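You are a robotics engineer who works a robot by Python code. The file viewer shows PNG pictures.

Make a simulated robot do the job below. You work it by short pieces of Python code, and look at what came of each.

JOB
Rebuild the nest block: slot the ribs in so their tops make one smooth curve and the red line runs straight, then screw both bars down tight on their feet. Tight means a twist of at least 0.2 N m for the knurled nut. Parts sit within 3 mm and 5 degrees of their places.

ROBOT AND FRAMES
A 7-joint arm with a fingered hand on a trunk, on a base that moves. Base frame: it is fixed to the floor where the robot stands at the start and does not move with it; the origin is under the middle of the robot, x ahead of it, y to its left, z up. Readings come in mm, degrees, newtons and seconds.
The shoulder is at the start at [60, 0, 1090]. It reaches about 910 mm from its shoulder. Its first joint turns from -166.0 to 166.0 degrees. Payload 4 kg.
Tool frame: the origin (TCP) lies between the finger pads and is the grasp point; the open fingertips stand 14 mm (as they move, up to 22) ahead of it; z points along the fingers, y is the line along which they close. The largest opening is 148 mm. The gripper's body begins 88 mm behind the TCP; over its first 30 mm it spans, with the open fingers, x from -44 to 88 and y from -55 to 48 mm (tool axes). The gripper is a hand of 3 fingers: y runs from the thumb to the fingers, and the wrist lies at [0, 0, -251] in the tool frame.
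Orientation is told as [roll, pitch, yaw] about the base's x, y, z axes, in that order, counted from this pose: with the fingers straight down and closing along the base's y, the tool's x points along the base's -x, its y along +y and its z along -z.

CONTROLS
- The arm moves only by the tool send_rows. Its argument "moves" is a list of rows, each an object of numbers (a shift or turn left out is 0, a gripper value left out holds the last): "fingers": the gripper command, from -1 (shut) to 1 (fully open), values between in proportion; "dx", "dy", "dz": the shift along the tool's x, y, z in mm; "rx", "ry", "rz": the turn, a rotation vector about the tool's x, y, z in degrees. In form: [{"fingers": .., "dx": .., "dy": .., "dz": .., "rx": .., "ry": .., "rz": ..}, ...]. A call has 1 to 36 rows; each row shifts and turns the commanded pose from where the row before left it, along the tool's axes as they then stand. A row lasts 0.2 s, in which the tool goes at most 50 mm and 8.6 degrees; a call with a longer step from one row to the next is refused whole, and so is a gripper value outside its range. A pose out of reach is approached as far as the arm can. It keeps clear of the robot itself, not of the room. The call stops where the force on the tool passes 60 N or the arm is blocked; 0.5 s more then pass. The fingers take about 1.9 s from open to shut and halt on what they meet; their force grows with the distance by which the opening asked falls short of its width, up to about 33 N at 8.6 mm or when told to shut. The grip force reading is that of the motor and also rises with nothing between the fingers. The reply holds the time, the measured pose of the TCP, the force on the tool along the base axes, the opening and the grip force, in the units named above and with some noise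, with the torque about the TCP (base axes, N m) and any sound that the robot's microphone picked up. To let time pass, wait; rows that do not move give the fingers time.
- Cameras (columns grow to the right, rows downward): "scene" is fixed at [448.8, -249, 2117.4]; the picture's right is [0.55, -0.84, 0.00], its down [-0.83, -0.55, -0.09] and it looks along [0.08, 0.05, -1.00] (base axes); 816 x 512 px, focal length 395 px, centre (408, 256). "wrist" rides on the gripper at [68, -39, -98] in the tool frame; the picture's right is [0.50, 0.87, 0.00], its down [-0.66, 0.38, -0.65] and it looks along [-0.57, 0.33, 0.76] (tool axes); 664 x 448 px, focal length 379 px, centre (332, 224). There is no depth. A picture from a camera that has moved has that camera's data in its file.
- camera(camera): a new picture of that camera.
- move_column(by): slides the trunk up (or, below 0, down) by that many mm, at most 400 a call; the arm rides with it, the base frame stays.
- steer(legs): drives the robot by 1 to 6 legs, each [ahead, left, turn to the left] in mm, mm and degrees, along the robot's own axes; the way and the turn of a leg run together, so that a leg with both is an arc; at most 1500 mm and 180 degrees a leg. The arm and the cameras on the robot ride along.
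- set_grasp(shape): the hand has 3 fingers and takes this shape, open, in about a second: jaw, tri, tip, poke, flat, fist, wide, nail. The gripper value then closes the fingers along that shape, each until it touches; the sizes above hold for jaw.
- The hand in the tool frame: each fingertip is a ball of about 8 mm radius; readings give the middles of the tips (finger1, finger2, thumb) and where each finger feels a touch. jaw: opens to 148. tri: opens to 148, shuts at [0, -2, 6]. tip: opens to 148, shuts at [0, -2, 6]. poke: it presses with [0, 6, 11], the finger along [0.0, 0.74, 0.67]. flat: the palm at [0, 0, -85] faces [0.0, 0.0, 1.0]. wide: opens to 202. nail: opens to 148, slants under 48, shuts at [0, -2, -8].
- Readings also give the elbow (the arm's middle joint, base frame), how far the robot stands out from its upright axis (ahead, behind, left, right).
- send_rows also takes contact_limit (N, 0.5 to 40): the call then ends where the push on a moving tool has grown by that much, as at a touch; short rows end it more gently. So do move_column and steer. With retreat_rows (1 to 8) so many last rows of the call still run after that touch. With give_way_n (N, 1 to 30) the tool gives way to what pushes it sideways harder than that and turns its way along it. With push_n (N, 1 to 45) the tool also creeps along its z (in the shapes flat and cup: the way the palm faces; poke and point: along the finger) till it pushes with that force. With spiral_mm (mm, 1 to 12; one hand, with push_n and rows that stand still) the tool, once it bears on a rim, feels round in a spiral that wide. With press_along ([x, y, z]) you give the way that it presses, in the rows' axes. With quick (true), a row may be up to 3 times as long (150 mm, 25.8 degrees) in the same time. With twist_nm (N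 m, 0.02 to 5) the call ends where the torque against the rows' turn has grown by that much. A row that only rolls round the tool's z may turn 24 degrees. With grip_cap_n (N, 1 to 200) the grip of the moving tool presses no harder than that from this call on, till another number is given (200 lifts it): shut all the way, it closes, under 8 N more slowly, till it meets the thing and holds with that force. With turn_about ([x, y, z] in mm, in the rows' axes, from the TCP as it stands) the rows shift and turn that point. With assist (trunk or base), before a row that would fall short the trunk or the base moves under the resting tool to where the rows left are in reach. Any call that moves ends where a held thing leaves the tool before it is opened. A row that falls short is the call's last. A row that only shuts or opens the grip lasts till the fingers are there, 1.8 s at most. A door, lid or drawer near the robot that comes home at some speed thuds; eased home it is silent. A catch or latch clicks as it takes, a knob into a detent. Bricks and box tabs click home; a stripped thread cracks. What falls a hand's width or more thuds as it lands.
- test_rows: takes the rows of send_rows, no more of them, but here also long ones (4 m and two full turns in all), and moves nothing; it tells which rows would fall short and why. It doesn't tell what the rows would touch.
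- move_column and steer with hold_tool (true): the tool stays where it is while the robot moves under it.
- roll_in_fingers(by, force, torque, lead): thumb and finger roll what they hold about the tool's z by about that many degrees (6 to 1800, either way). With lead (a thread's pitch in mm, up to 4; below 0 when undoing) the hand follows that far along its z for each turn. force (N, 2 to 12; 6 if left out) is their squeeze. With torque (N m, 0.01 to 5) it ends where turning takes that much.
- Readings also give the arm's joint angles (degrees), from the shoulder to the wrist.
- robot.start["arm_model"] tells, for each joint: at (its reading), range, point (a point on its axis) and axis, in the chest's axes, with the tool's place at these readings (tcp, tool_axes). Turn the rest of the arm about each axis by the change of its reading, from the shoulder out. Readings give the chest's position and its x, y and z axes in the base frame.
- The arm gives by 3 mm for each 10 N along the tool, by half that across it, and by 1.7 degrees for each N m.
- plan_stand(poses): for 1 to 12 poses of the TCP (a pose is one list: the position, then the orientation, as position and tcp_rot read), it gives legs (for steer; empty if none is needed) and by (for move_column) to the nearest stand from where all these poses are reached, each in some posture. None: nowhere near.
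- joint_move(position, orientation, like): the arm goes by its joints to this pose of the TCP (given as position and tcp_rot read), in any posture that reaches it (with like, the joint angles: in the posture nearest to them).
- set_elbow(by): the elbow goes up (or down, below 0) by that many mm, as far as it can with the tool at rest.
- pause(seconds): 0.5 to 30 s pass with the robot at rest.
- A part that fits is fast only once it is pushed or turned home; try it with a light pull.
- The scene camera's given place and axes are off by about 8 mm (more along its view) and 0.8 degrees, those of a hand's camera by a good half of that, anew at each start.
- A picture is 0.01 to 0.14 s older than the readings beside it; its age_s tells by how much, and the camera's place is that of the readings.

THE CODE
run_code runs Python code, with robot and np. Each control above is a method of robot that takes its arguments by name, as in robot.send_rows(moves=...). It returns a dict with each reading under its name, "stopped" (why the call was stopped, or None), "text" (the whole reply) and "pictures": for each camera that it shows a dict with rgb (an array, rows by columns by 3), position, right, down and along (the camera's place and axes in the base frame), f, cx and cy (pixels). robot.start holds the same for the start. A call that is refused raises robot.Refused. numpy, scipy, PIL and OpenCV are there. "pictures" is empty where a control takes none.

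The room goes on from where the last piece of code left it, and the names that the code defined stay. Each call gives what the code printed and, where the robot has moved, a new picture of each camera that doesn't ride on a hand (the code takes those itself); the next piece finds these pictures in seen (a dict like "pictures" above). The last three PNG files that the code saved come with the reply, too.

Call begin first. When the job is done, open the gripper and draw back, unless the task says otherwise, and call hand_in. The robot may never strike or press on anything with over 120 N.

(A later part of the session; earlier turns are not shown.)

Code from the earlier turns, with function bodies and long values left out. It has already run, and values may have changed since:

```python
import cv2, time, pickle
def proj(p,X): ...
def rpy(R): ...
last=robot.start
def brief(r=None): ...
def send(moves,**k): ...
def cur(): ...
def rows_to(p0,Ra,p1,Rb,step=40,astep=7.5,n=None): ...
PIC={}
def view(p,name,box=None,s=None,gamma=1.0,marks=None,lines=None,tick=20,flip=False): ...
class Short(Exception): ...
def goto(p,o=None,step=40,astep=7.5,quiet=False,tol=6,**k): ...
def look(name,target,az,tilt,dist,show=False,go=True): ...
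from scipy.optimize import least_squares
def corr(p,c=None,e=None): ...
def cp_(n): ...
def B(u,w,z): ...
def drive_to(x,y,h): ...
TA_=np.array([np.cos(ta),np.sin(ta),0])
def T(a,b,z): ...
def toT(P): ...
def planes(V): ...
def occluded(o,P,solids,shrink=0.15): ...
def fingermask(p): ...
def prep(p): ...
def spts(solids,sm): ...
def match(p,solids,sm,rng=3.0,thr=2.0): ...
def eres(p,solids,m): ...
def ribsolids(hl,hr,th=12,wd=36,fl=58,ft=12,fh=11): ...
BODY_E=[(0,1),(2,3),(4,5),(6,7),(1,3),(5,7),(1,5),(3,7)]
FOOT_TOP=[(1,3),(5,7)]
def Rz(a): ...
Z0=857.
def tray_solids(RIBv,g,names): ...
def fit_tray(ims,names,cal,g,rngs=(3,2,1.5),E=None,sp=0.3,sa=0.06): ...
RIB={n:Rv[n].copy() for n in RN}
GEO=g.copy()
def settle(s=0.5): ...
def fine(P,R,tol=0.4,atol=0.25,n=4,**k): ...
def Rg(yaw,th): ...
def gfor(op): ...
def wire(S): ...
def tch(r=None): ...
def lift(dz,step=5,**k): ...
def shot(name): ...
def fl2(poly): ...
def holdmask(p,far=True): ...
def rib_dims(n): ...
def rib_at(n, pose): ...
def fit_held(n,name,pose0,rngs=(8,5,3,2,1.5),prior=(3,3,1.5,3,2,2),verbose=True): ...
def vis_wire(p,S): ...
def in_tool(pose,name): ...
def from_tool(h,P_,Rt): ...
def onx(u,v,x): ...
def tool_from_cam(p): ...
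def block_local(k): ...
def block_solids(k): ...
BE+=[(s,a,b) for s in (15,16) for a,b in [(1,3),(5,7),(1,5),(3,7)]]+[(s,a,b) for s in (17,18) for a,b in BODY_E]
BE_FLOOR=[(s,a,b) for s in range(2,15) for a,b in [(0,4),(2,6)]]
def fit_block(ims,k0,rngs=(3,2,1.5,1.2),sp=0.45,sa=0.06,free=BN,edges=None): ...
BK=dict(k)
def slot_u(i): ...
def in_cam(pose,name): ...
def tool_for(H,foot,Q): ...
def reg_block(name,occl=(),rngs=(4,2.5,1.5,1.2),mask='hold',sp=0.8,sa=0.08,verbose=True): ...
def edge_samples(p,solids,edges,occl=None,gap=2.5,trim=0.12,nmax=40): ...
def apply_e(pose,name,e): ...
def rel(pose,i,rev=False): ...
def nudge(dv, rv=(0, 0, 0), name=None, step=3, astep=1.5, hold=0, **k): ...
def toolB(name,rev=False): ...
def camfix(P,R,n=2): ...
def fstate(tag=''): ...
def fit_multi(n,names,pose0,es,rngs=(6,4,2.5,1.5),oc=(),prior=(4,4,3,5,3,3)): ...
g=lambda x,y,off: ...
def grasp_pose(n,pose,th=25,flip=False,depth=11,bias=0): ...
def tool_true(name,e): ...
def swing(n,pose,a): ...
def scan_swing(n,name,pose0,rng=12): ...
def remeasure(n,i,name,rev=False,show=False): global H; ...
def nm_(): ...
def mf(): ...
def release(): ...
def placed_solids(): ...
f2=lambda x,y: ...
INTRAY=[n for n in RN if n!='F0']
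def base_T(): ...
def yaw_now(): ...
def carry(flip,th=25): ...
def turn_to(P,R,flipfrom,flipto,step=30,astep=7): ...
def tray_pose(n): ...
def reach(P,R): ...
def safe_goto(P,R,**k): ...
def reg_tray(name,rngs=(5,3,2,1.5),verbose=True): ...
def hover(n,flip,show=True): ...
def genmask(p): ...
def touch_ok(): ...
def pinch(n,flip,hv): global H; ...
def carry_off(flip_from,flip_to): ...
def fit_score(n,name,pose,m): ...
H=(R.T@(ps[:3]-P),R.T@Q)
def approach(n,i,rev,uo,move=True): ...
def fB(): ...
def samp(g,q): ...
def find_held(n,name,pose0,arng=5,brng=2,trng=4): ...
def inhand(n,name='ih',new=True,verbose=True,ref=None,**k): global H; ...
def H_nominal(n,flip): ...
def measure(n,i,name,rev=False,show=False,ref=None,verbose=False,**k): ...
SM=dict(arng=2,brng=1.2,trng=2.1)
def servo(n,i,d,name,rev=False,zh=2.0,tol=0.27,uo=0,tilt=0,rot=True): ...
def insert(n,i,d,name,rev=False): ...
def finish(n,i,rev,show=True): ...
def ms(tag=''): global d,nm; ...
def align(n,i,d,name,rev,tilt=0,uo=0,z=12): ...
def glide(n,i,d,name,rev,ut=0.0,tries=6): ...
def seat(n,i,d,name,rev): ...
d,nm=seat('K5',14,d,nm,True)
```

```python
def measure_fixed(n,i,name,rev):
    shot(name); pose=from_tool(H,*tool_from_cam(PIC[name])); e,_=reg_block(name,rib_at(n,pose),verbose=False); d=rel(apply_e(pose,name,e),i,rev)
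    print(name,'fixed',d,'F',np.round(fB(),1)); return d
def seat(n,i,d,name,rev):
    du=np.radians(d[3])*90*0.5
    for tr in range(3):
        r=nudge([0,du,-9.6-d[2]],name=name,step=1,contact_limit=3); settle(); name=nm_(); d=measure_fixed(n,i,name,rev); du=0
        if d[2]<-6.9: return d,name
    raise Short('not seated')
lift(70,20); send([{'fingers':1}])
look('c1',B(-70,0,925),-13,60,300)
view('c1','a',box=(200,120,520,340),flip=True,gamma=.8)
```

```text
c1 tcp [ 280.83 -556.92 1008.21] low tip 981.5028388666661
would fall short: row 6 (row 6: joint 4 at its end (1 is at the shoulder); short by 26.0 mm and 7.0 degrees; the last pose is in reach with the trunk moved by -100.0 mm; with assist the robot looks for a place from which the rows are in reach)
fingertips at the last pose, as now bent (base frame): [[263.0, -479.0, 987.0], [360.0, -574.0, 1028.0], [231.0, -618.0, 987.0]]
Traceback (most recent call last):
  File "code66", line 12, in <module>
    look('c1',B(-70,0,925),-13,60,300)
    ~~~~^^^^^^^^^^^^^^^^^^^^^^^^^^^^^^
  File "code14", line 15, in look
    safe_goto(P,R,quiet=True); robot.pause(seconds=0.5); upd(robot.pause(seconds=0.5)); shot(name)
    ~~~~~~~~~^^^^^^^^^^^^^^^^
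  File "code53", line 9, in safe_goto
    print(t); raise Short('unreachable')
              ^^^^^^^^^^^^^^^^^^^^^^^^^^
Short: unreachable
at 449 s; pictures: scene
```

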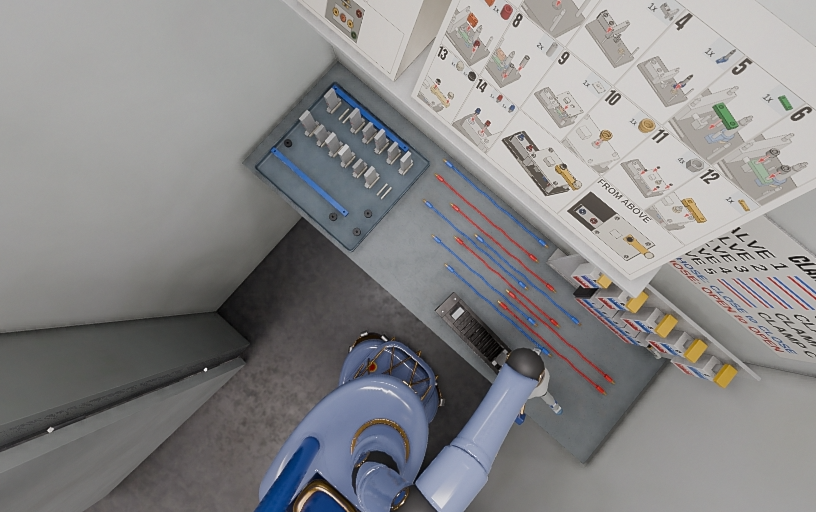

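```python
look('c1',B(-80,0,925),-13,45,275)
view('c1','a',box=(200,120,520,340),flip=True,gamma=.8)
```

```text
c1 tcp [ 321.89 -576.66 1027.45] low tip 1010.4898250660896
at 452 s; pictures: scene, a.png
```

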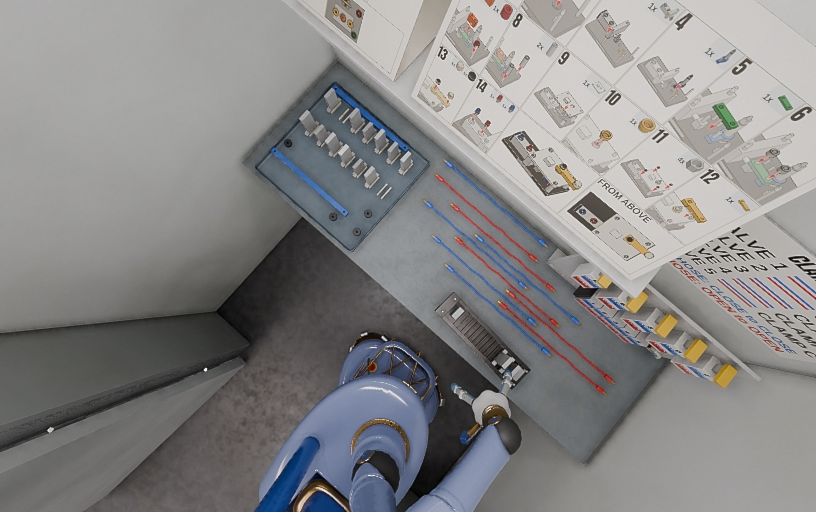

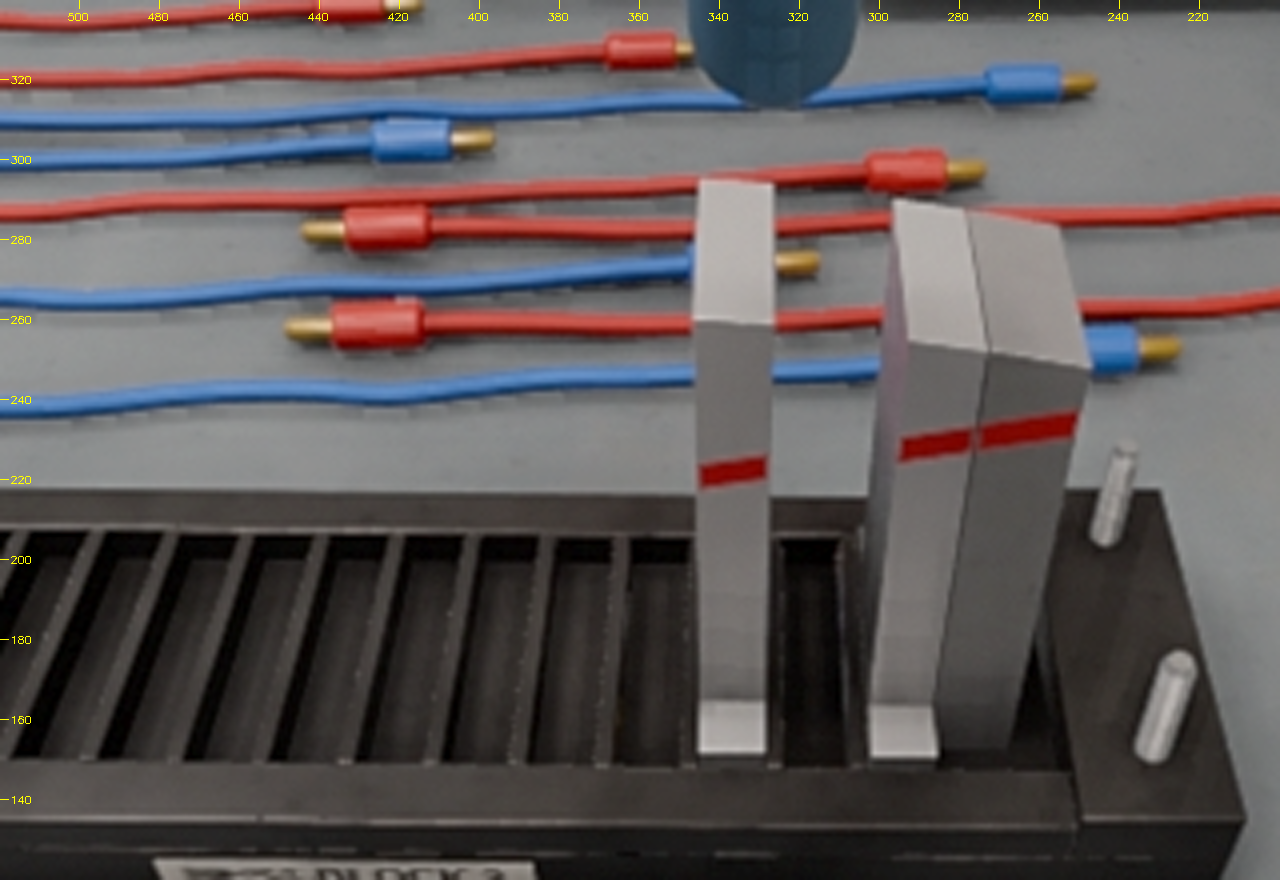

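```python
def is_flip(): return abs(rpy(cur()[1])[2]+10)>90
def fetch(n,fp,fq):
    global H
    p,Ra=cur()
    if p[2]<1090: safe_goto(np.array([p[0],p[1],1100]),Ra,step=25,quiet=True)
    if abs(last['opening']-57)>3: send([{'fingers':gfor(57)}])
    turn_to(*carry(fp),is_flip(),fp)
    a=124 if n[0]=='K' else 90
    b=float(np.clip(toT([*RIB[n][:2],0])[1]+(-120 if fp else 100),-40,110))
    drive_to(*T(a,b,0)[:2],-7.8)
    hv=hover(n,fp,show=False); pinch(n,fp,hv); carry_off(fp,fq)
    H=H_nominal(n,fp); inhand(n,'ih')
def deliver(n,i,rev,bb=-400):
    global H
    drive_to(*T(40,bb,0)[:2],-8)
    if not touch_ok(): fstate(); raise Short('lost')
    pose=inhand(n,'ih')
fetch('F4',True,True); deliver('F4',13,False)
p=cp_('ih'); view(p,'a',box=(280,40,500,280),flip=True,gamma=.7,lines=vis_wire(p,rib_at('F4',from_tool(H,*tool_from_cam(PIC['ih'])))))
print(last['joint angles'])
```

```text
base [100.4, 81.2, -8.1] None  tcp [541.4, -42.7, 1116.8]
regT 355 med 0.14 [ 0.02  0.91 -0.65  0.12  0.18 -0.06]
hover err [-0.41  2.9   0.37] [-5.1, 40.4, 8.5, 84.4, 24.1, 52.7, 87.3]
grasp err [ 2.22 -3.09 -2.06]
lifted t 479.9 op 33.4 gf 0.1 [[23.2, 12.8, 6.1], [-22.9, 13.7, 6.3], [-0.7, -24.3, 6.1]] [0.13, 0.19, -1.54] ['touch: [[18.1, 13.6, 5.5], [-18.0, 12.8, 5.8], -]']
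inhand (508, np.float64(-1.0), 0.4, array([1.1, 0.2])) score 20.9 n 138
base [-7.6, -404.3, -7.1] None  tcp [429.4, -522.8, 1115.9]
inhand (630, np.float64(0.25), -0.6, array([-0.1, -0.7])) score 24.3 n 132
[19.9, 14.3, -3.9, 102.7, 24.7, 75.0, 57.5]
at 490 s; pictures: scene, a.png
```

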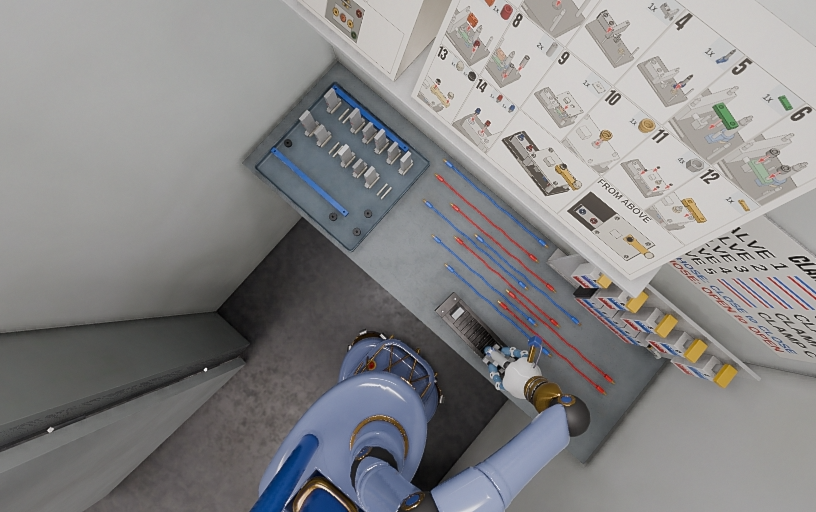

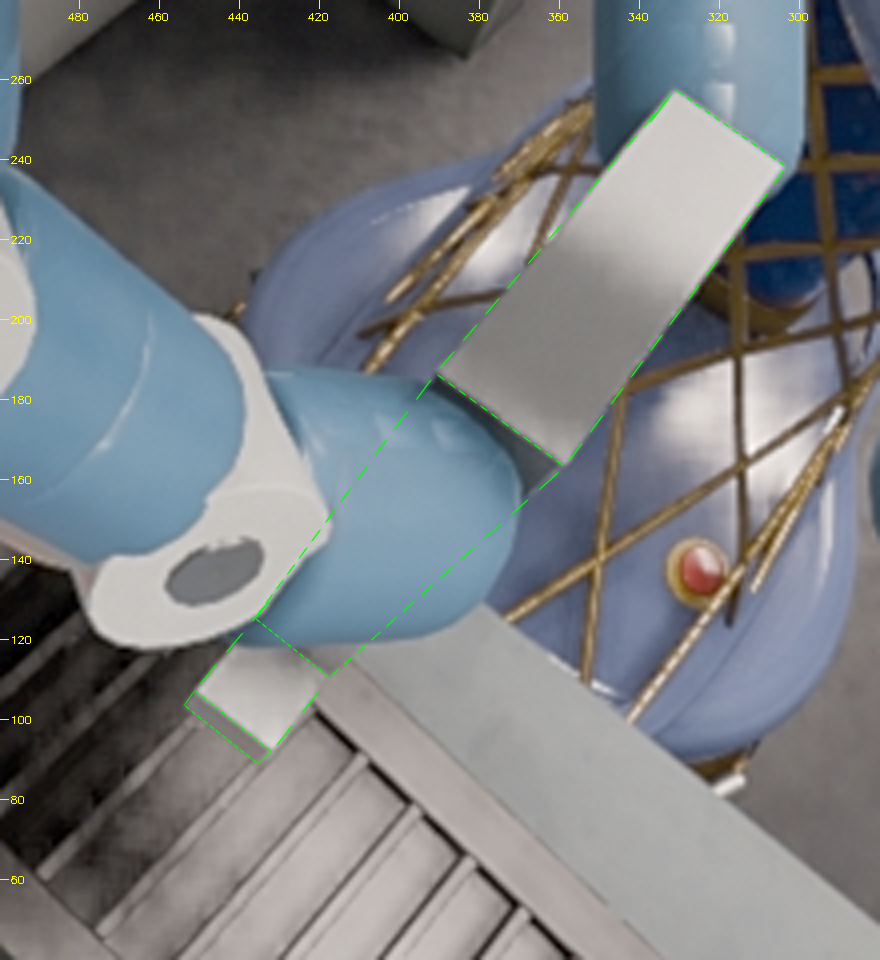

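```python
def approach(n,i,rev,uo,move=True):
    Q=Rz(BK['yaw']+(180 if rev else 0))
    P,R=tool_for(H,B(slot_u(i)+uo,0,1003),Q)
    if move: safe_goto(P,R,step=20,astep=3,quiet=True); settle(1)
    def meas_high():
        shot('ap'); pose=from_tool(H,*tool_from_cam(PIC['ap'])); e,m=reg_block('ap',rib_at(n,pose),rngs=(5,3,2,1.5),verbose=False); d=rel(apply_e(pose,'ap',e),i,rev); print('high',d,len(m[0]),e); return d
    d=meas_high()
    if np.abs(d[:2]-[0,uo]).max()>7: raise Short('odd')
    nudge([-d[0],uo-d[1],-6],-d[3:],'ap'); settle(1); d=meas_high()
    for j in range(2):
        if np.abs(d[:2]-[0,uo]).max()>1.2:
            nudge([-d[0]*.8,(uo-d[1])*.8,-2],(0,0,0),'ap'); settle(); d=meas_high()
    r=nudge([-d[0]*.7,(uo-d[1])*.7,75-d[2]],(0,0,0),'ap',step=8,contact_limit=3); settle()
    if r['stopped'] or not touch_ok() or abs(mf()[2]+1.2)>1.5: brief(r); fstate(); raise Short('touched')
    d=meas_high()
    r=nudge([-d[0]*.7,(uo-d[1])*.7,13-d[2]],(0,0,0),'ap',step=8); settle(1)
    if not touch_ok() or abs(mf()[2]+1.2)>1.5: fstate(); raise Short('touched')
    return measure(n,i,'ap',rev,**SM),'ap'
d,nm=approach('F4',13,False,0)
d=measure('F4',13,nm,False,show=True,**SM)
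view(nm,'b',box=(330,50,510,210),s=5,gamma=1,flip=True)
```

```text
high [-12.48  13.11 127.74  -2.78  -5.78   0.45] 608 [-26.87  27.33  10.34  -4.1   -4.75   0.29]
Traceback (most recent call last):
  File "code69", line 20, in <module>
    d,nm=approach('F4',13,False,0)
         ~~~~~~~~^^^^^^^^^^^^^^^^^
  File "code69", line 9, in approach
    if np.abs(d[:2]-[0,uo]).max()>7: raise Short('odd')
                                     ^^^^^^^^^^^^^^^^^^
Short: odd
at 493 s; pictures: scene
```

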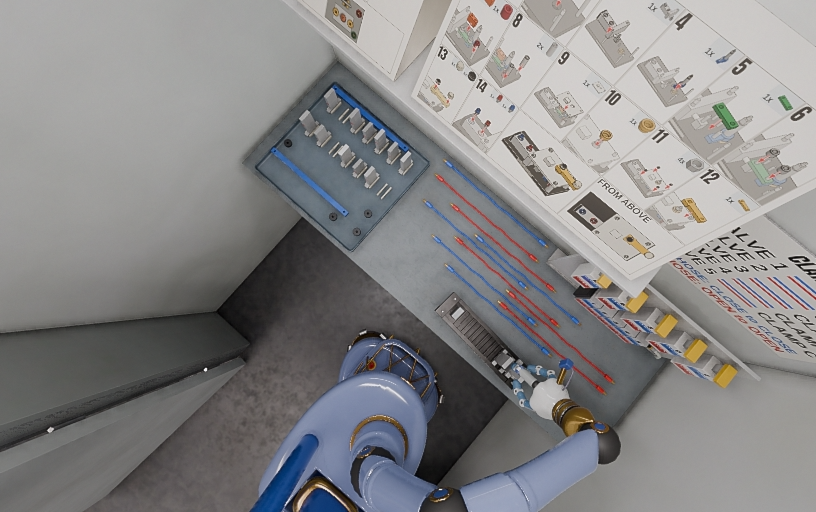

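```python
def rob(r,c): return np.sign(r)*c*np.sqrt(np.log1p((r/c)**2))
def reg_block(name,occl=(),rngs=(4,2.5,1.5,1.2),mask='hold',sp=0.6,sa=0.07,verbose=True,e0=None):
    p0=PIC[name]; prep(p0)
    mk=(holdmask(p0)&genmask2(p0))|holdpoly() if (mask=='hold' and p0['tips'][2][1]>-28) else (genmask(p0) if p0['tips'][2][1]>-70 else fingermask(p0))
    S=block_solids(BK); ps=placed_solids(); oc=list(occl)+ps; e=np.zeros(6) if e0 is None else e0.copy()
    mk=mk.astype(np.uint8)
    for V in oc:
        q=proj(corr(p0),V)
        if ((V-p0['position'])@p0['along']).min()>20: cv2.fillConvexPoly(mk,cv2.convexHull(q.astype(np.float32)).astype(np.int32),1)
    mk=cv2.dilate(mk,np.ones((5,5),np.uint8))>0
    for rng in rngs:
        p=corr(p0,None,e); p['mask']=mk
        m=match(p,S,edge_samples(p,S,BE+BE_FLOOR,oc,gap=2.0,trim=.04),rng,thr=2.5)
        s=least_squares(lambda e:np.concatenate([rob(eres(corr(p0,None,e),S,m)/1.2,max(.4,rng/4)),e/np.array([sp]*3+[sa]*3)]),e); e=s.x
    sd=np.sqrt(np.diag(np.linalg.inv(s.jac.T@s.jac)))
    if verbose: print('reg',len(m[0]),'med %.2f'%(np.median(abs(s.fun[:-6]))*1.2),e,'sd',sd)
    return e,m
def genmask2(p): return cv2.dilate(genmask(p).astype(np.uint8),np.ones((9,9),np.uint8))>0
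_HP=holdmask(dict(rgb=np.zeros((448,664,3),np.uint8)))
def holdpoly(): return _HP
pose=from_tool(H,*tool_from_cam(PIC['ap'])); e,m=reg_block('ap',rib_at('F4',pose),rngs=(3,2,1.5))
p=corr(PIC['ap'],None,e); pw=apply_e(pose,'ap',e); print(rel(pw,13))
view(p,'a',box=(150,0,560,230),s=3,flip=True,lines=vis_wire(p,list(block_solids(BK))+rib_at('F4',pw)+placed_solids()))
view(p,'b',box=(150,0,560,230),s=3,flip=True)
```

```text
reg 596 med 0.34 [ 0.43  0.24  0.31  0.   -0.03 -0.06] sd [0.35 0.35 0.35 0.06 0.06 0.06]
[ -0.37   4.15 122.93   0.16  -0.26   0.08]
at 493 s; pictures: a.png, b.png
```

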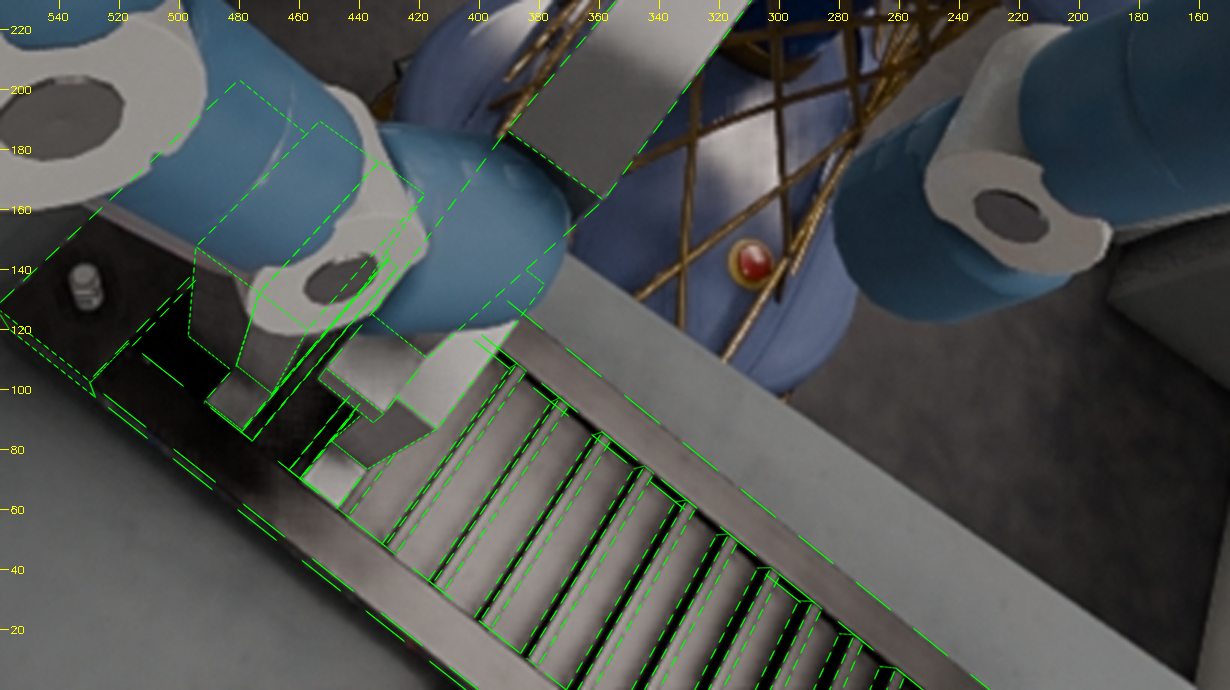

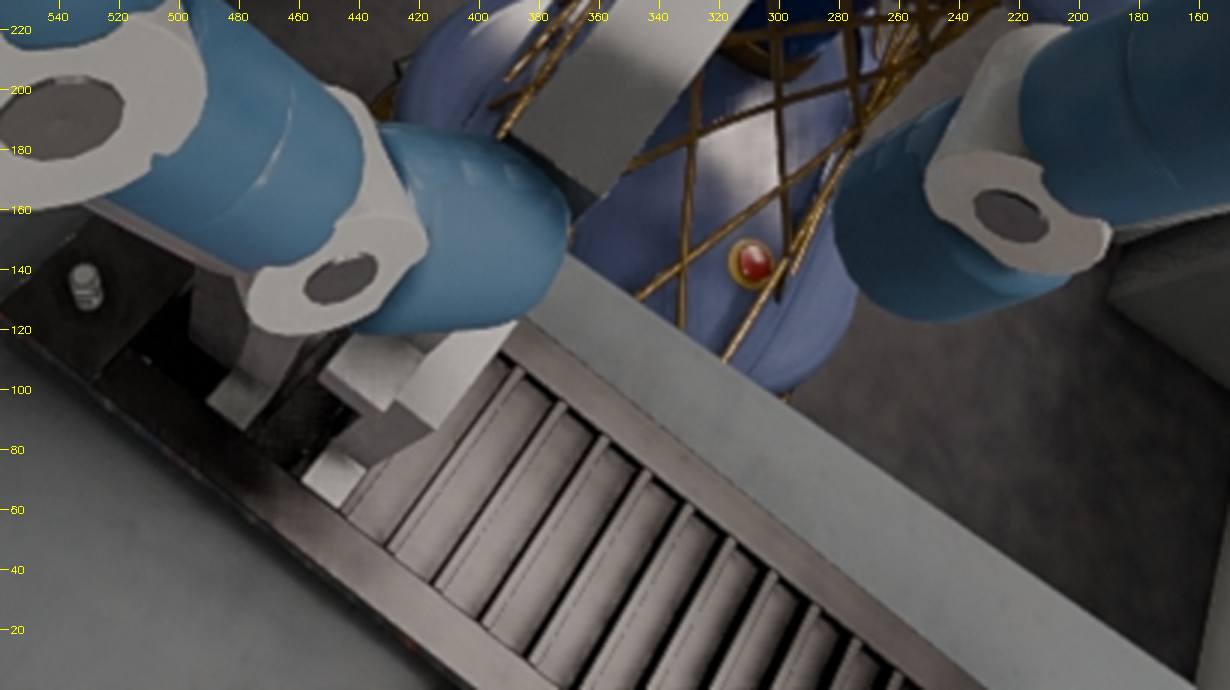

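```python
def reg_tray(name,rngs=(4,2.5,1.5),verbose=True):
    p0=PIC[name]; prep(p0); mk=genmask(p0); e=np.zeros(6)
    S=tray_solids(RIB,GEO,INTRAY); nr=len(INTRAY)
    edges=[(2*k,a,b) for k in range(nr) for a,b in BODY_E]+[(2*k+1,a,b) for k in range(nr) for a,b in FOOT_TOP]
    for rng in rngs:
        p=corr(p0,None,e); p['mask']=mk
        m=match(p,S,edge_samples(p,S,edges,nmax=25),rng,thr=2.5)
        s=least_squares(lambda e:np.concatenate([rob(eres(corr(p0,None,e),S,m)/1.0,max(.4,rng/3)),e/np.array([.7]*3+[.09]*3)]),e); e=s.x
    if verbose: print('regT',len(m[0]),'med %.2f'%(np.median(abs(s.fun[:-6]))),e)
    return e,m
def approach(n,i,rev,uo,move=True):
    Q=Rz(BK['yaw']+(180 if rev else 0))
    P,R=tool_for(H,B(slot_u(i)+uo,0,1003),Q)
    if move: safe_goto(P,R,step=20,astep=3,quiet=True); settle(1)
    def meas_high():
        shot('ap'); pose=from_tool(H,*tool_from_cam(PIC['ap'])); e,m=reg_block('ap',rib_at(n,pose),rngs=(3,2,1.5),verbose=False); d=rel(apply_e(pose,'ap',e),i,rev); print('high',d,len(m[0]),e[:3]); return d
    d=meas_high()
    if np.abs(d[:2]-[0,uo]).max()>8: raise Short('odd')
    nudge([-d[0],uo-d[1],-6],-d[3:]*(np.abs(d[3:])>.25),'ap'); settle(1); d=meas_high()
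    for j in range(2):
        if np.abs(d[:2]-[0,uo]).max()>1.2:
            nudge([-d[0]*.8,(uo-d[1])*.8,-2],(0,0,0),'ap'); settle(); d=meas_high()
    r=nudge([-d[0]*.7,(uo-d[1])*.7,75-d[2]],(0,0,0),'ap',step=8,contact_limit=3); settle()
    if r['stopped'] or not touch_ok() or abs(mf()[2]+1.2)>1.5: brief(r); fstate(); raise Short('touched')
    d=meas_high()
    r=nudge([-d[0]*.7,(uo-d[1])*.7,13-d[2]],(0,0,0),'ap',step=8); settle(1)
    if not touch_ok() or abs(mf()[2]+1.2)>1.5: fstate(); raise Short('touched')
    return measure(n,i,'ap',rev,**SM),'ap'
d,nm=approach('F4',13,False,0,move=False)
d=measure('F4',13,nm,False,show=True,**SM)
view(nm,'b',box=(330,50,510,210),s=5,gamma=.7,flip=True)
```

```text
high [ -0.39   4.19 122.89   0.16  -0.26   0.08] 597 [0.42 0.29 0.28]
high [ -0.24  -0.68 116.85  -0.14   0.15   0.04] 623 [ 0.46 -0.13 -0.44]
high [-0.4  -0.36 76.79 -0.12  0.2   0.03] 838 [-0.17 -0.48 -0.26]
ap foot vs slot [-0.09 -0.29 13.07 -0.2   0.16  0.13] F [ 0.   0.  -1.3]
inhand (804, np.float64(0.25), 0.4, array([ 0.3, -0. ])) score 25.2 n 146
reg 894 med 0.21 [-0.31  0.51  0.28  0.09  0.07 -0.05] sd [0.24 0.2  0.19 0.05 0.06 0.04]
ap foot vs slot [-0.09 -0.31 13.08 -0.21  0.16  0.14] F [ 0.   0.  -1.3]
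at 501 s; pictures: scene, a.png, b.png
```

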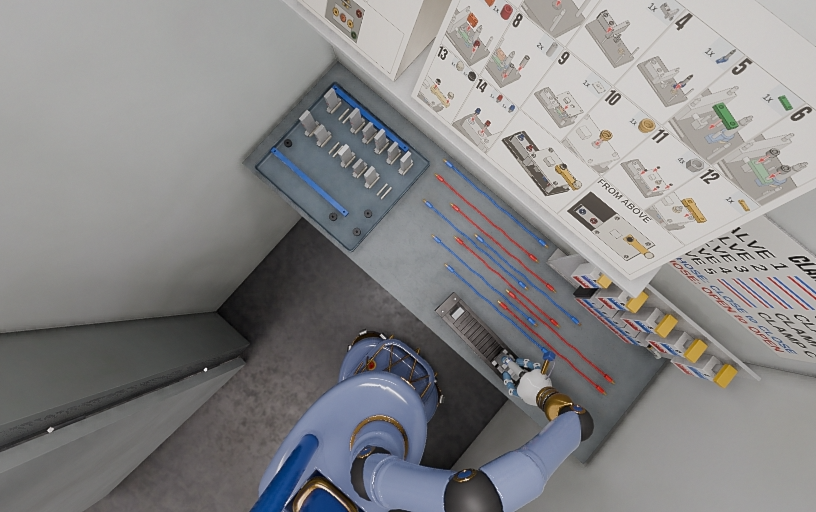

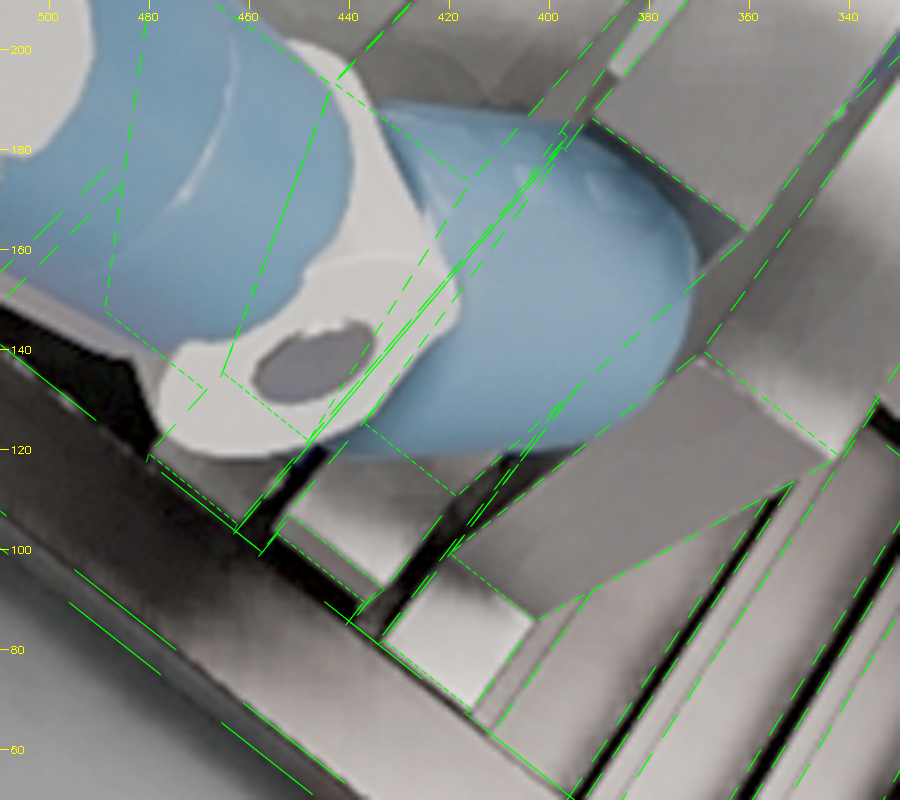

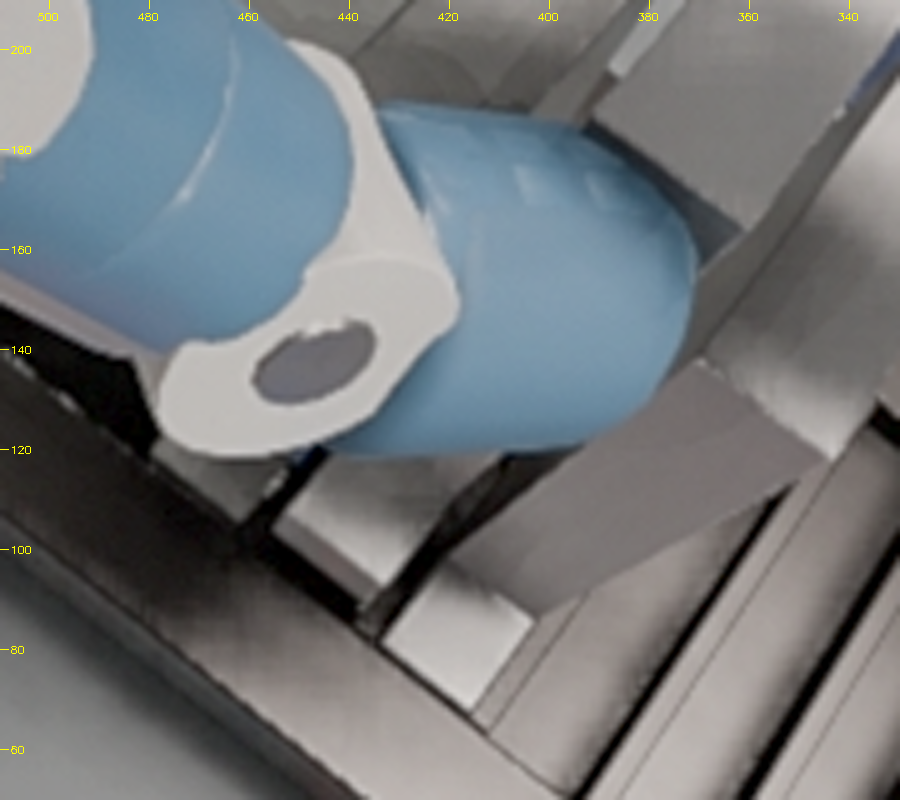

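```python
d,nm=align('F4',13,d,nm,False)
d,nm=glide('F4',13,d,nm,False)
d,nm=seat('F4',13,d,nm,False)
finish('F4',13,False)
```

```text
m3 foot vs slot [-0.27  0.65  7.94 -0.17  0.04  0.03] F [ 0.  -0.  -1.4]
m4 foot vs slot [-0.05  0.26  5.96 -0.11  0.02  0.1 ] F [-0.  -0.1 -1.1]
m5 foot vs slot [-0.51 -0.39  4.04 -0.18  0.13  0.03] F [ 0.1  0.1 -1.2]
m6 foot vs slot [-0.28  0.04  1.03 -0.17  0.23 -0.09] F [-0.1 -0.6 -1.4]
m7 foot vs slot [-2.33  0.25 -2.88  0.71  1.37 -0.34] F [-0.  -0.  -1.2]
m8 fixed [-2.3   0.72 -9.14  0.61  1.32 -0.31] F [-0.6  0.4  0.5]
rel t 516.9 op 44.1 gf 0.0 [[26.1, 16.1, 6.0], [-25.9, 15.9, 6.3], [1.1, -31.8, 6.1]] [-0.01, 0.14, 0.59] []
at 522 s; pictures: scene, a.png
```

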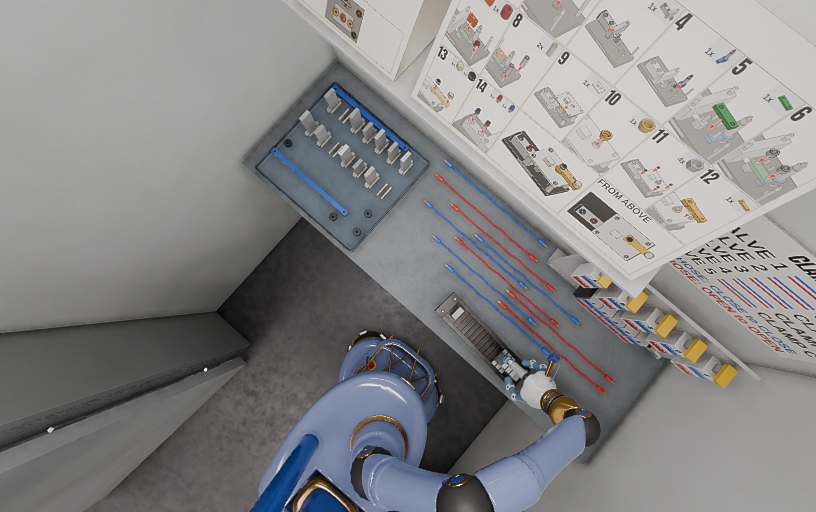

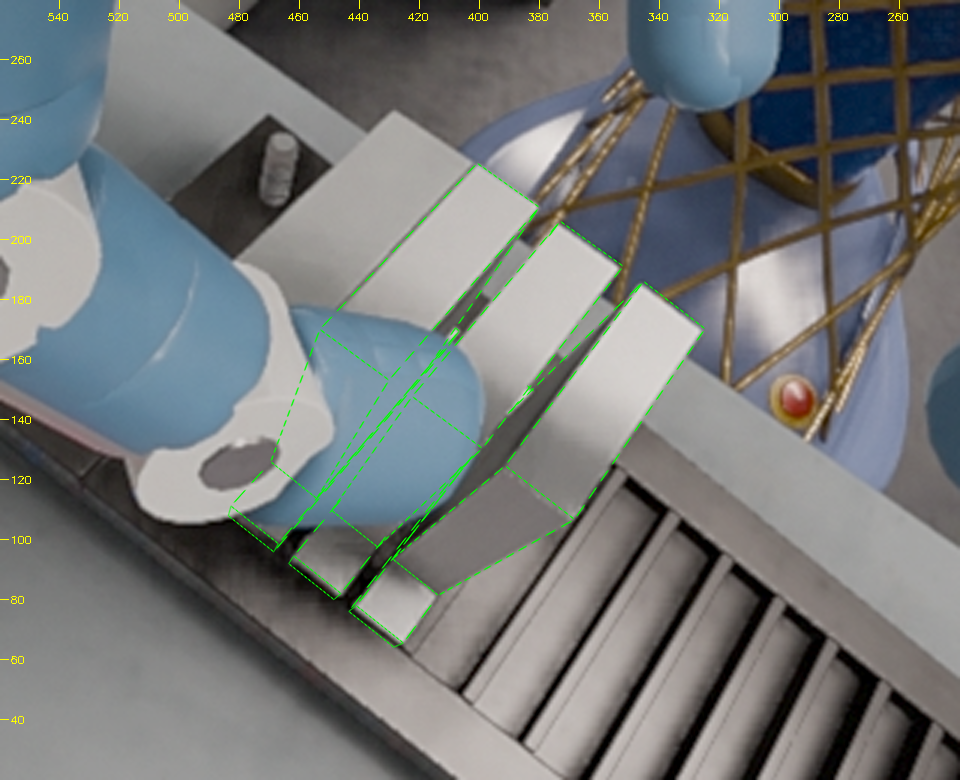

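```python
def glide(n,i,d,name,rev,ut=0.0,tries=6,tilt=0):
    for tr in range(tries):
        for zt in (8.5,6,3.8,1.8):
            if d[2]<zt+1.0: continue
            e=np.array([d[0],d[1]-ut]); k=np.where(np.abs(e)>1.0,0.85,0.6)*(np.abs(e)>0.12)
            nudge([*(-e*k),zt-d[2]],name=name,step=1.5); settle(); name=nm_(); d=measure(n,i,name,rev,**SM)
            if np.linalg.norm(fB()[:2])>2.0: raise Short('side force')
        e=np.array([d[0],d[1]-ut])
        if np.abs(e).max()<0.75:
            nudge([*(-e*0.6*(np.abs(e)>0.2)),-2.4-d[2]],name=name,step=1.2); settle(1); name=nm_(); d=measure_fixed(n,i,name,rev)
            if d[2]<-1.3 and fB()[2]<0.3: return d,name
            print('on the rim; again')
        nudge([0,0,10-d[2]],name=name,step=2); settle(); name=nm_(); d=measure(n,i,name,rev)
        if abs(d[3]-tilt)>(0.5 if tilt else 1.2) or abs(d[4])>0.7 or abs(d[5])>0.45: d,name=align(n,i,d,name,rev,tilt=tilt,uo=-1.5*np.sign(tilt))
    raise Short('does not go in')
def pinch(n,flip,hv):
    global H
    P,R,Pt,Rt=hv
    send(rows_to(Pt,Rt,P+[0,0,24],R,6,2)); settle(1)
    shot('hv'); e,m=reg_tray('hv',verbose=False); Pt,Rt=tool_true('hv',e); print('hover2 err',R.T@(Pt-P-[0,0,24]))
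    if np.linalg.norm(Pt-P-[0,0,24])>4: raise Short('hover off')
    send(rows_to(Pt,Rt,P,Rt,6)); settle(1)
    if tch() or np.linalg.norm(mf())>2: fstate(); raise Short('touch on the way down')
    for j in range(3):
        shot('hv'); e,m=reg_tray('hv',verbose=False); Pt,Rt=tool_true('hv',e); print('grasp err',R.T@(Pt-P))
        if np.linalg.norm((Pt-P)[:2])<0.9 and abs((Pt-P)[2])<1.3: break
        if j<2: send(rows_to(Pt,Rt,Pt+0.7*(P-Pt),Rt,6,2)); settle(1)
    for op in [46,40.5,36.5,33.5]: send([{'fingers':gfor(op)}])
    settle(2.5)
    if not touch_ok(): fstate(); raise Short('no pinch')
    shot('_'); Pt,Rt=tool_from_cam(PIC['_'])
    send(rows_to(Pt,Rt,Pt+[0,0,8],Rt,2)+rows_to(Pt+[0,0,8],Rt,Pt+[0,0,25],Rt,5)); settle(1); print('lifted',mf())
    if not touch_ok(): raise Short('lost')
    INTRAY.remove(n); H=H_nominal(n,flip)
    p,Ra=cur(); goto(np.array([*(p-(30*TA_ if n[0]=='K' else 0))[:2],p[2]-25+(968-Z0)+8]),Ra,step=15,quiet=True)
def hover(n,flip,show=False):
    P,R=grasp_pose(n,tray_pose(n),flip=flip)
    if abs(last['opening']-57)>3: send([{'fingers':gfor(57)}])
    back=-30*TA_ if n[0]=='K' else 0*TA_
    safe_goto(np.array([*(P+back)[:2],max(P[2]+70,1030)]),R,quiet=True)
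    safe_goto(P+[0,0,36],R,quiet=True,step=20); settle(1); shot('hv')
    e,m=reg_tray('hv'); Pt,Rt=tool_true('hv',e)
    return P,R,Pt,Rt
def place(n,i,rev,uo=0,tilt=0,ut=0,show=True):
    global d,nm
    d,nm=approach(n,i,rev,uo)
    d,nm=align(n,i,d,nm,rev,tilt=tilt,uo=-1.5*np.sign(tilt))
    d,nm=glide(n,i,d,nm,rev,ut=ut,tilt=tilt)
    d,nm=seat(n,i,d,nm,rev)
    finish(n,i,rev,show)
def cycle(n,i,rev=False,**k):
    fetch(n,not rev,True); deliver(n,i,rev,bb=-400 if i>8 else -340); place(n,i,rev,**k)
cycle('K2',11,uo=1)
```

```text
base [126.8, 36.5, -7.7] None  tcp [564.6, -85.3, 1117.9]
regT 583 med 0.18 [-1.58  0.61 -0.37  0.01  0.13  0.04]
hover2 err [-0.62 -3.11 -0.12]
grasp err [ 0.2  -0.73  0.29]
lifted [-0.11 -0.02 -1.08]
inhand (189, np.float64(0.25), 0.8, array([ 0.8, -0.1])) score 24.8 n 145
base [-18.5, -402.1, -7.7] None  tcp [422.2, -524.9, 1118.0]
inhand (657, np.float64(-0.5), 0.4, array([ 0.5, -0.1])) score 27.5 n 138
high [ -0.12   2.88 124.74  -0.03   0.01   0.  ] 646 [ 0.48  0.52 -0.2 ]
high [  0.15   1.5  118.57   0.1   -0.02  -0.01] 692 [ 0.12 -0.18 -0.33]
high [-2.15  2.42 74.98  0.05  0.04  0.03] 819 [-0.63  0.11 -0.  ]
ap foot vs slot [-0.4   1.51 12.48  0.24  0.01  0.  ] F [ 0.  -0.3 -1.5]
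m9 foot vs slot [ 0.26 -0.21  8.98  0.08 -0.05  0.23] F [-0.4 -0.1 -1.6]
m10 foot vs slot [-0.46  0.61  7.02  0.17 -0.12  0.22] F [ 0.1 -0.2 -1.2]
m11 foot vs slot [-0.36 -1.19  4.34  0.07 -0.12  0.09] F [ 0.1  0.1 -0.9]
m0 foot vs slot [-1.86 -0.05 -0.37  0.21  1.01  0.21] F [-0.4  0.1 -1.2]
m1 foot vs slot [ 1.24  0.53 11.66  0.04 -0.1   0.29] F [-0.1  0.  -1.2]
m2 foot vs slot [-1.05 -0.09  8.76  0.13 -0.11  0.24] F [-0.3 -0.2 -1.5]
m3 foot vs slot [-1.05 -0.04  7.06  0.17 -0.2   0.22] F [-0.   0.1 -1.3]
m4 foot vs slot [ 0.71 -1.12  2.55  0.11 -0.1   0.22] F [-0.1  0.3 -1.1]
m5 foot vs slot [ 1.   -0.98 10.54  0.02 -0.1   0.14] F [ 0.1  0.2 -1.3]
m6 foot vs slot [ 0.52  0.07  8.64  0.14 -0.11  0.22] F [ 0.  -0.2 -1.5]
m7 foot vs slot [-0.03 -0.86  6.36 -0.1  -0.22  0.22] F [-0.4  0.1 -1.5]
m8 foot vs slot [-0.49  0.16  3.18  0.13 -0.15  0.19] F [-0.3  0.2 -1.7]
m9 foot vs slot [ 0.24 -0.51  1.67 -0.02 -0.14  0.34] F [ 0.  -0.2 -1.2]
m10 fixed [ 0.11  0.71 -3.21  0.01 -0.18  0.39] F [ 0.  -0.2 -1.4]
m11 fixed [ 0.31 -0.01 -8.33  0.07 -0.12  0.33] F [ 0.3 -0.3  1.4]
rel t 594.2 op 46.0 gf 0.0 [[26.2, 15.6, 5.4], [-25.5, 15.8, 6.4], [-0.9, -30.8, 5.8]] [0.3, -0.16, 0.4] []
at 599 s; pictures: scene, a.png
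```

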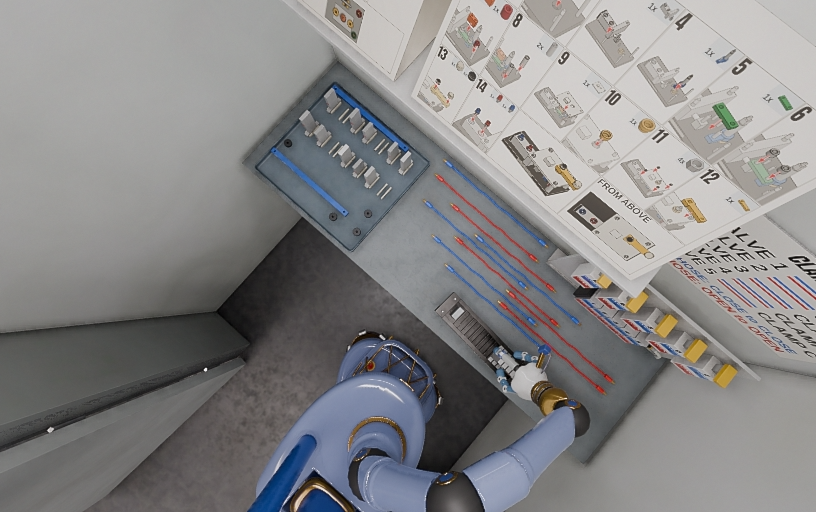

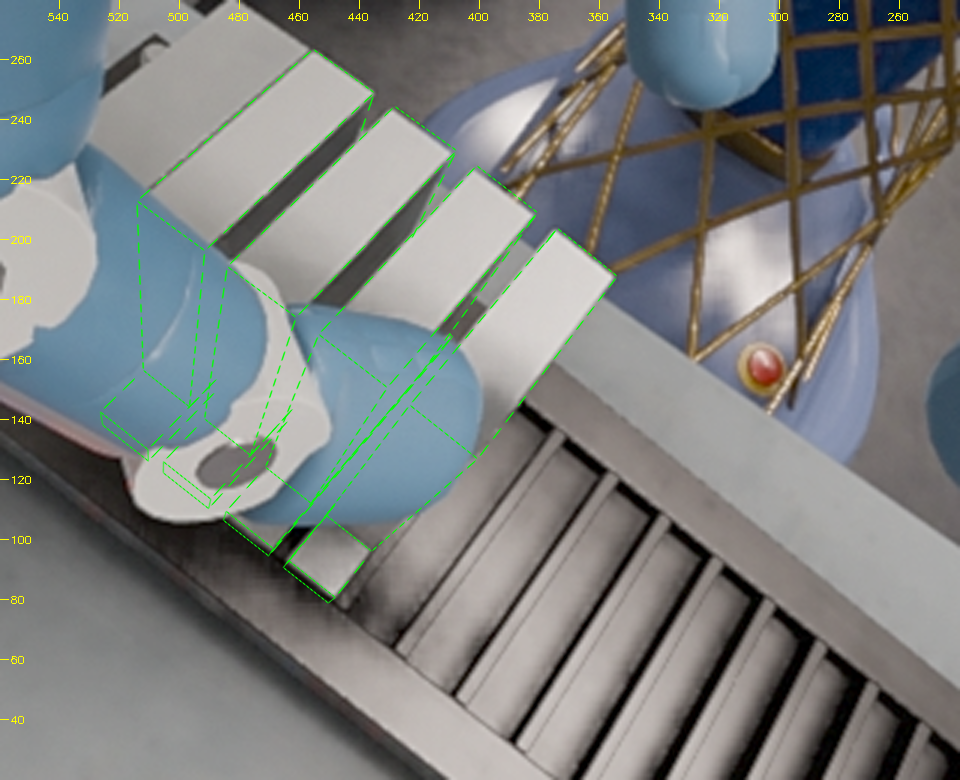

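```python
def glide(n,i,d,name,rev,ut=0.0,tries=8,tilt=0):
    for tr in range(tries):
        for zt in (8.5,6.2,4.2,2.2):
            if d[2]<zt+1.0: continue
            e=np.array([d[0],d[1]-ut]); k=np.where(np.abs(e)>1.5,0.75,0.45)*(np.abs(e)>0.12)
            nudge([*(-e*k),zt-d[2]],name=name,step=1.5); settle(); name=nm_(); d=measure(n,i,name,rev,**SM)
            if np.linalg.norm(fB()[:2])>2.0: raise Short('side force')
        e=np.array([d[0],d[1]-ut])
        if np.abs(e).max()<0.9:
            nudge([*(-e*0.45*(np.abs(e)>0.2)),-2.4-d[2]],name=name,step=1.2); settle(1); name=nm_(); d=measure_fixed(n,i,name,rev)
            if d[2]<-1.3 and fB()[2]<0.3: return d,name
            print('on the rim; again'); e=np.zeros(2)
        nudge([*(-e*0.4),8-d[2]],name=name,step=2); settle(); name=nm_(); d=measure(n,i,name,rev)
        if abs(d[3]-tilt)>(0.5 if tilt else 1.2) or abs(d[4])>0.7 or abs(d[5])>0.45: d,name=align(n,i,d,name,rev,tilt=tilt,uo=-1.5*np.sign(tilt))
    raise Short('does not go in')
cycle('F6',10,uo=1)
```

```text
base [108.0, 96.8, -8.1] None  tcp [545.1, -21.8, 1117.0]
regT 127 med 0.15 [-1.73  0.6   0.28  0.09  0.08 -0.03]
hover2 err [-1.34 -1.21  1.12]
grasp err [-0.51 -0.14 -0.05]
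lifted [-0.04  0.21 -1.3 ]
inhand (673, np.float64(-0.25), -0.2, array([ 0.5, -0.4])) score 24.4 n 148
base [-14.8, -401.9, -7.5] None  tcp [423.5, -519.2, 1116.1]
inhand (656, np.float64(0.25), -0.0, array([ 0.2, -0.4])) score 24.6 n 135
high [ -0.41   2.97 125.03   0.29  -0.13   0.02] 617 [-0.36  0.6  -0.06]
high [  0.49   0.85 118.83  -0.39  -0.16   0.1 ] 652 [-0.7   0.57  0.55]
high [ 1.04  2.03 74.8  -0.49 -0.18 -0.  ] 823 [ 0.31  0.18 -0.16]
ap foot vs slot [ 0.26  0.54 12.16 -0.29 -0.26 -0.36] F [ 0.3  0.  -1.2]
m0 foot vs slot [-0.28 -0.05 12.51 -0.29 -0.17 -0.34] F [-0.2 -0.3 -1.4]
m1 foot vs slot [-0.01  0.24 11.91 -0.14 -0.28  0.34] F [-0.1  0.5 -1.7]
m2 foot vs slot [-0.01  0.18 11.88 -0.18 -0.29  0.34] F [-0.3 -0.1 -1.4]
m3 foot vs slot [-0.69 -0.51 12.2  -0.33 -0.28 -0.16] F [ 0.2 -0.2 -1.8]
m4 foot vs slot [ 0.75 -0.97  8.5  -0.18 -0.26 -0.09] F [-0.2 -0.4 -1.1]
m5 foot vs slot [ 0.02  0.03  6.81 -0.07 -0.31 -0.15] F [-0.3 -0.2 -1.3]
m6 foot vs slot [ 0.25  0.13  4.48 -0.13 -0.25 -0.14] F [ 0.3 -0.1 -1.5]
m7 foot vs slot [ 0.46  0.23  1.53 -0.16 -0.22  0.  ] F [ 0.1  0.2 -1.4]
m8 fixed [-0.57  0.32 -1.85 -0.21 -0.17 -0.  ] F [-0.   0.2 -1.2]
m9 fixed [ 0.16  0.17 -8.62 -0.21 -0.2  -0.02] F [ 0.4 -0.2  1.5]
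rel t 664.8 op 44.8 gf 0.0 [[26.1, 15.5, 5.6], [-25.3, 16.6, 5.7], [0.1, -30.8, 5.9]] [0.23, -0.29, 0.49] []
at 669 s; pictures: scene, a.png
```

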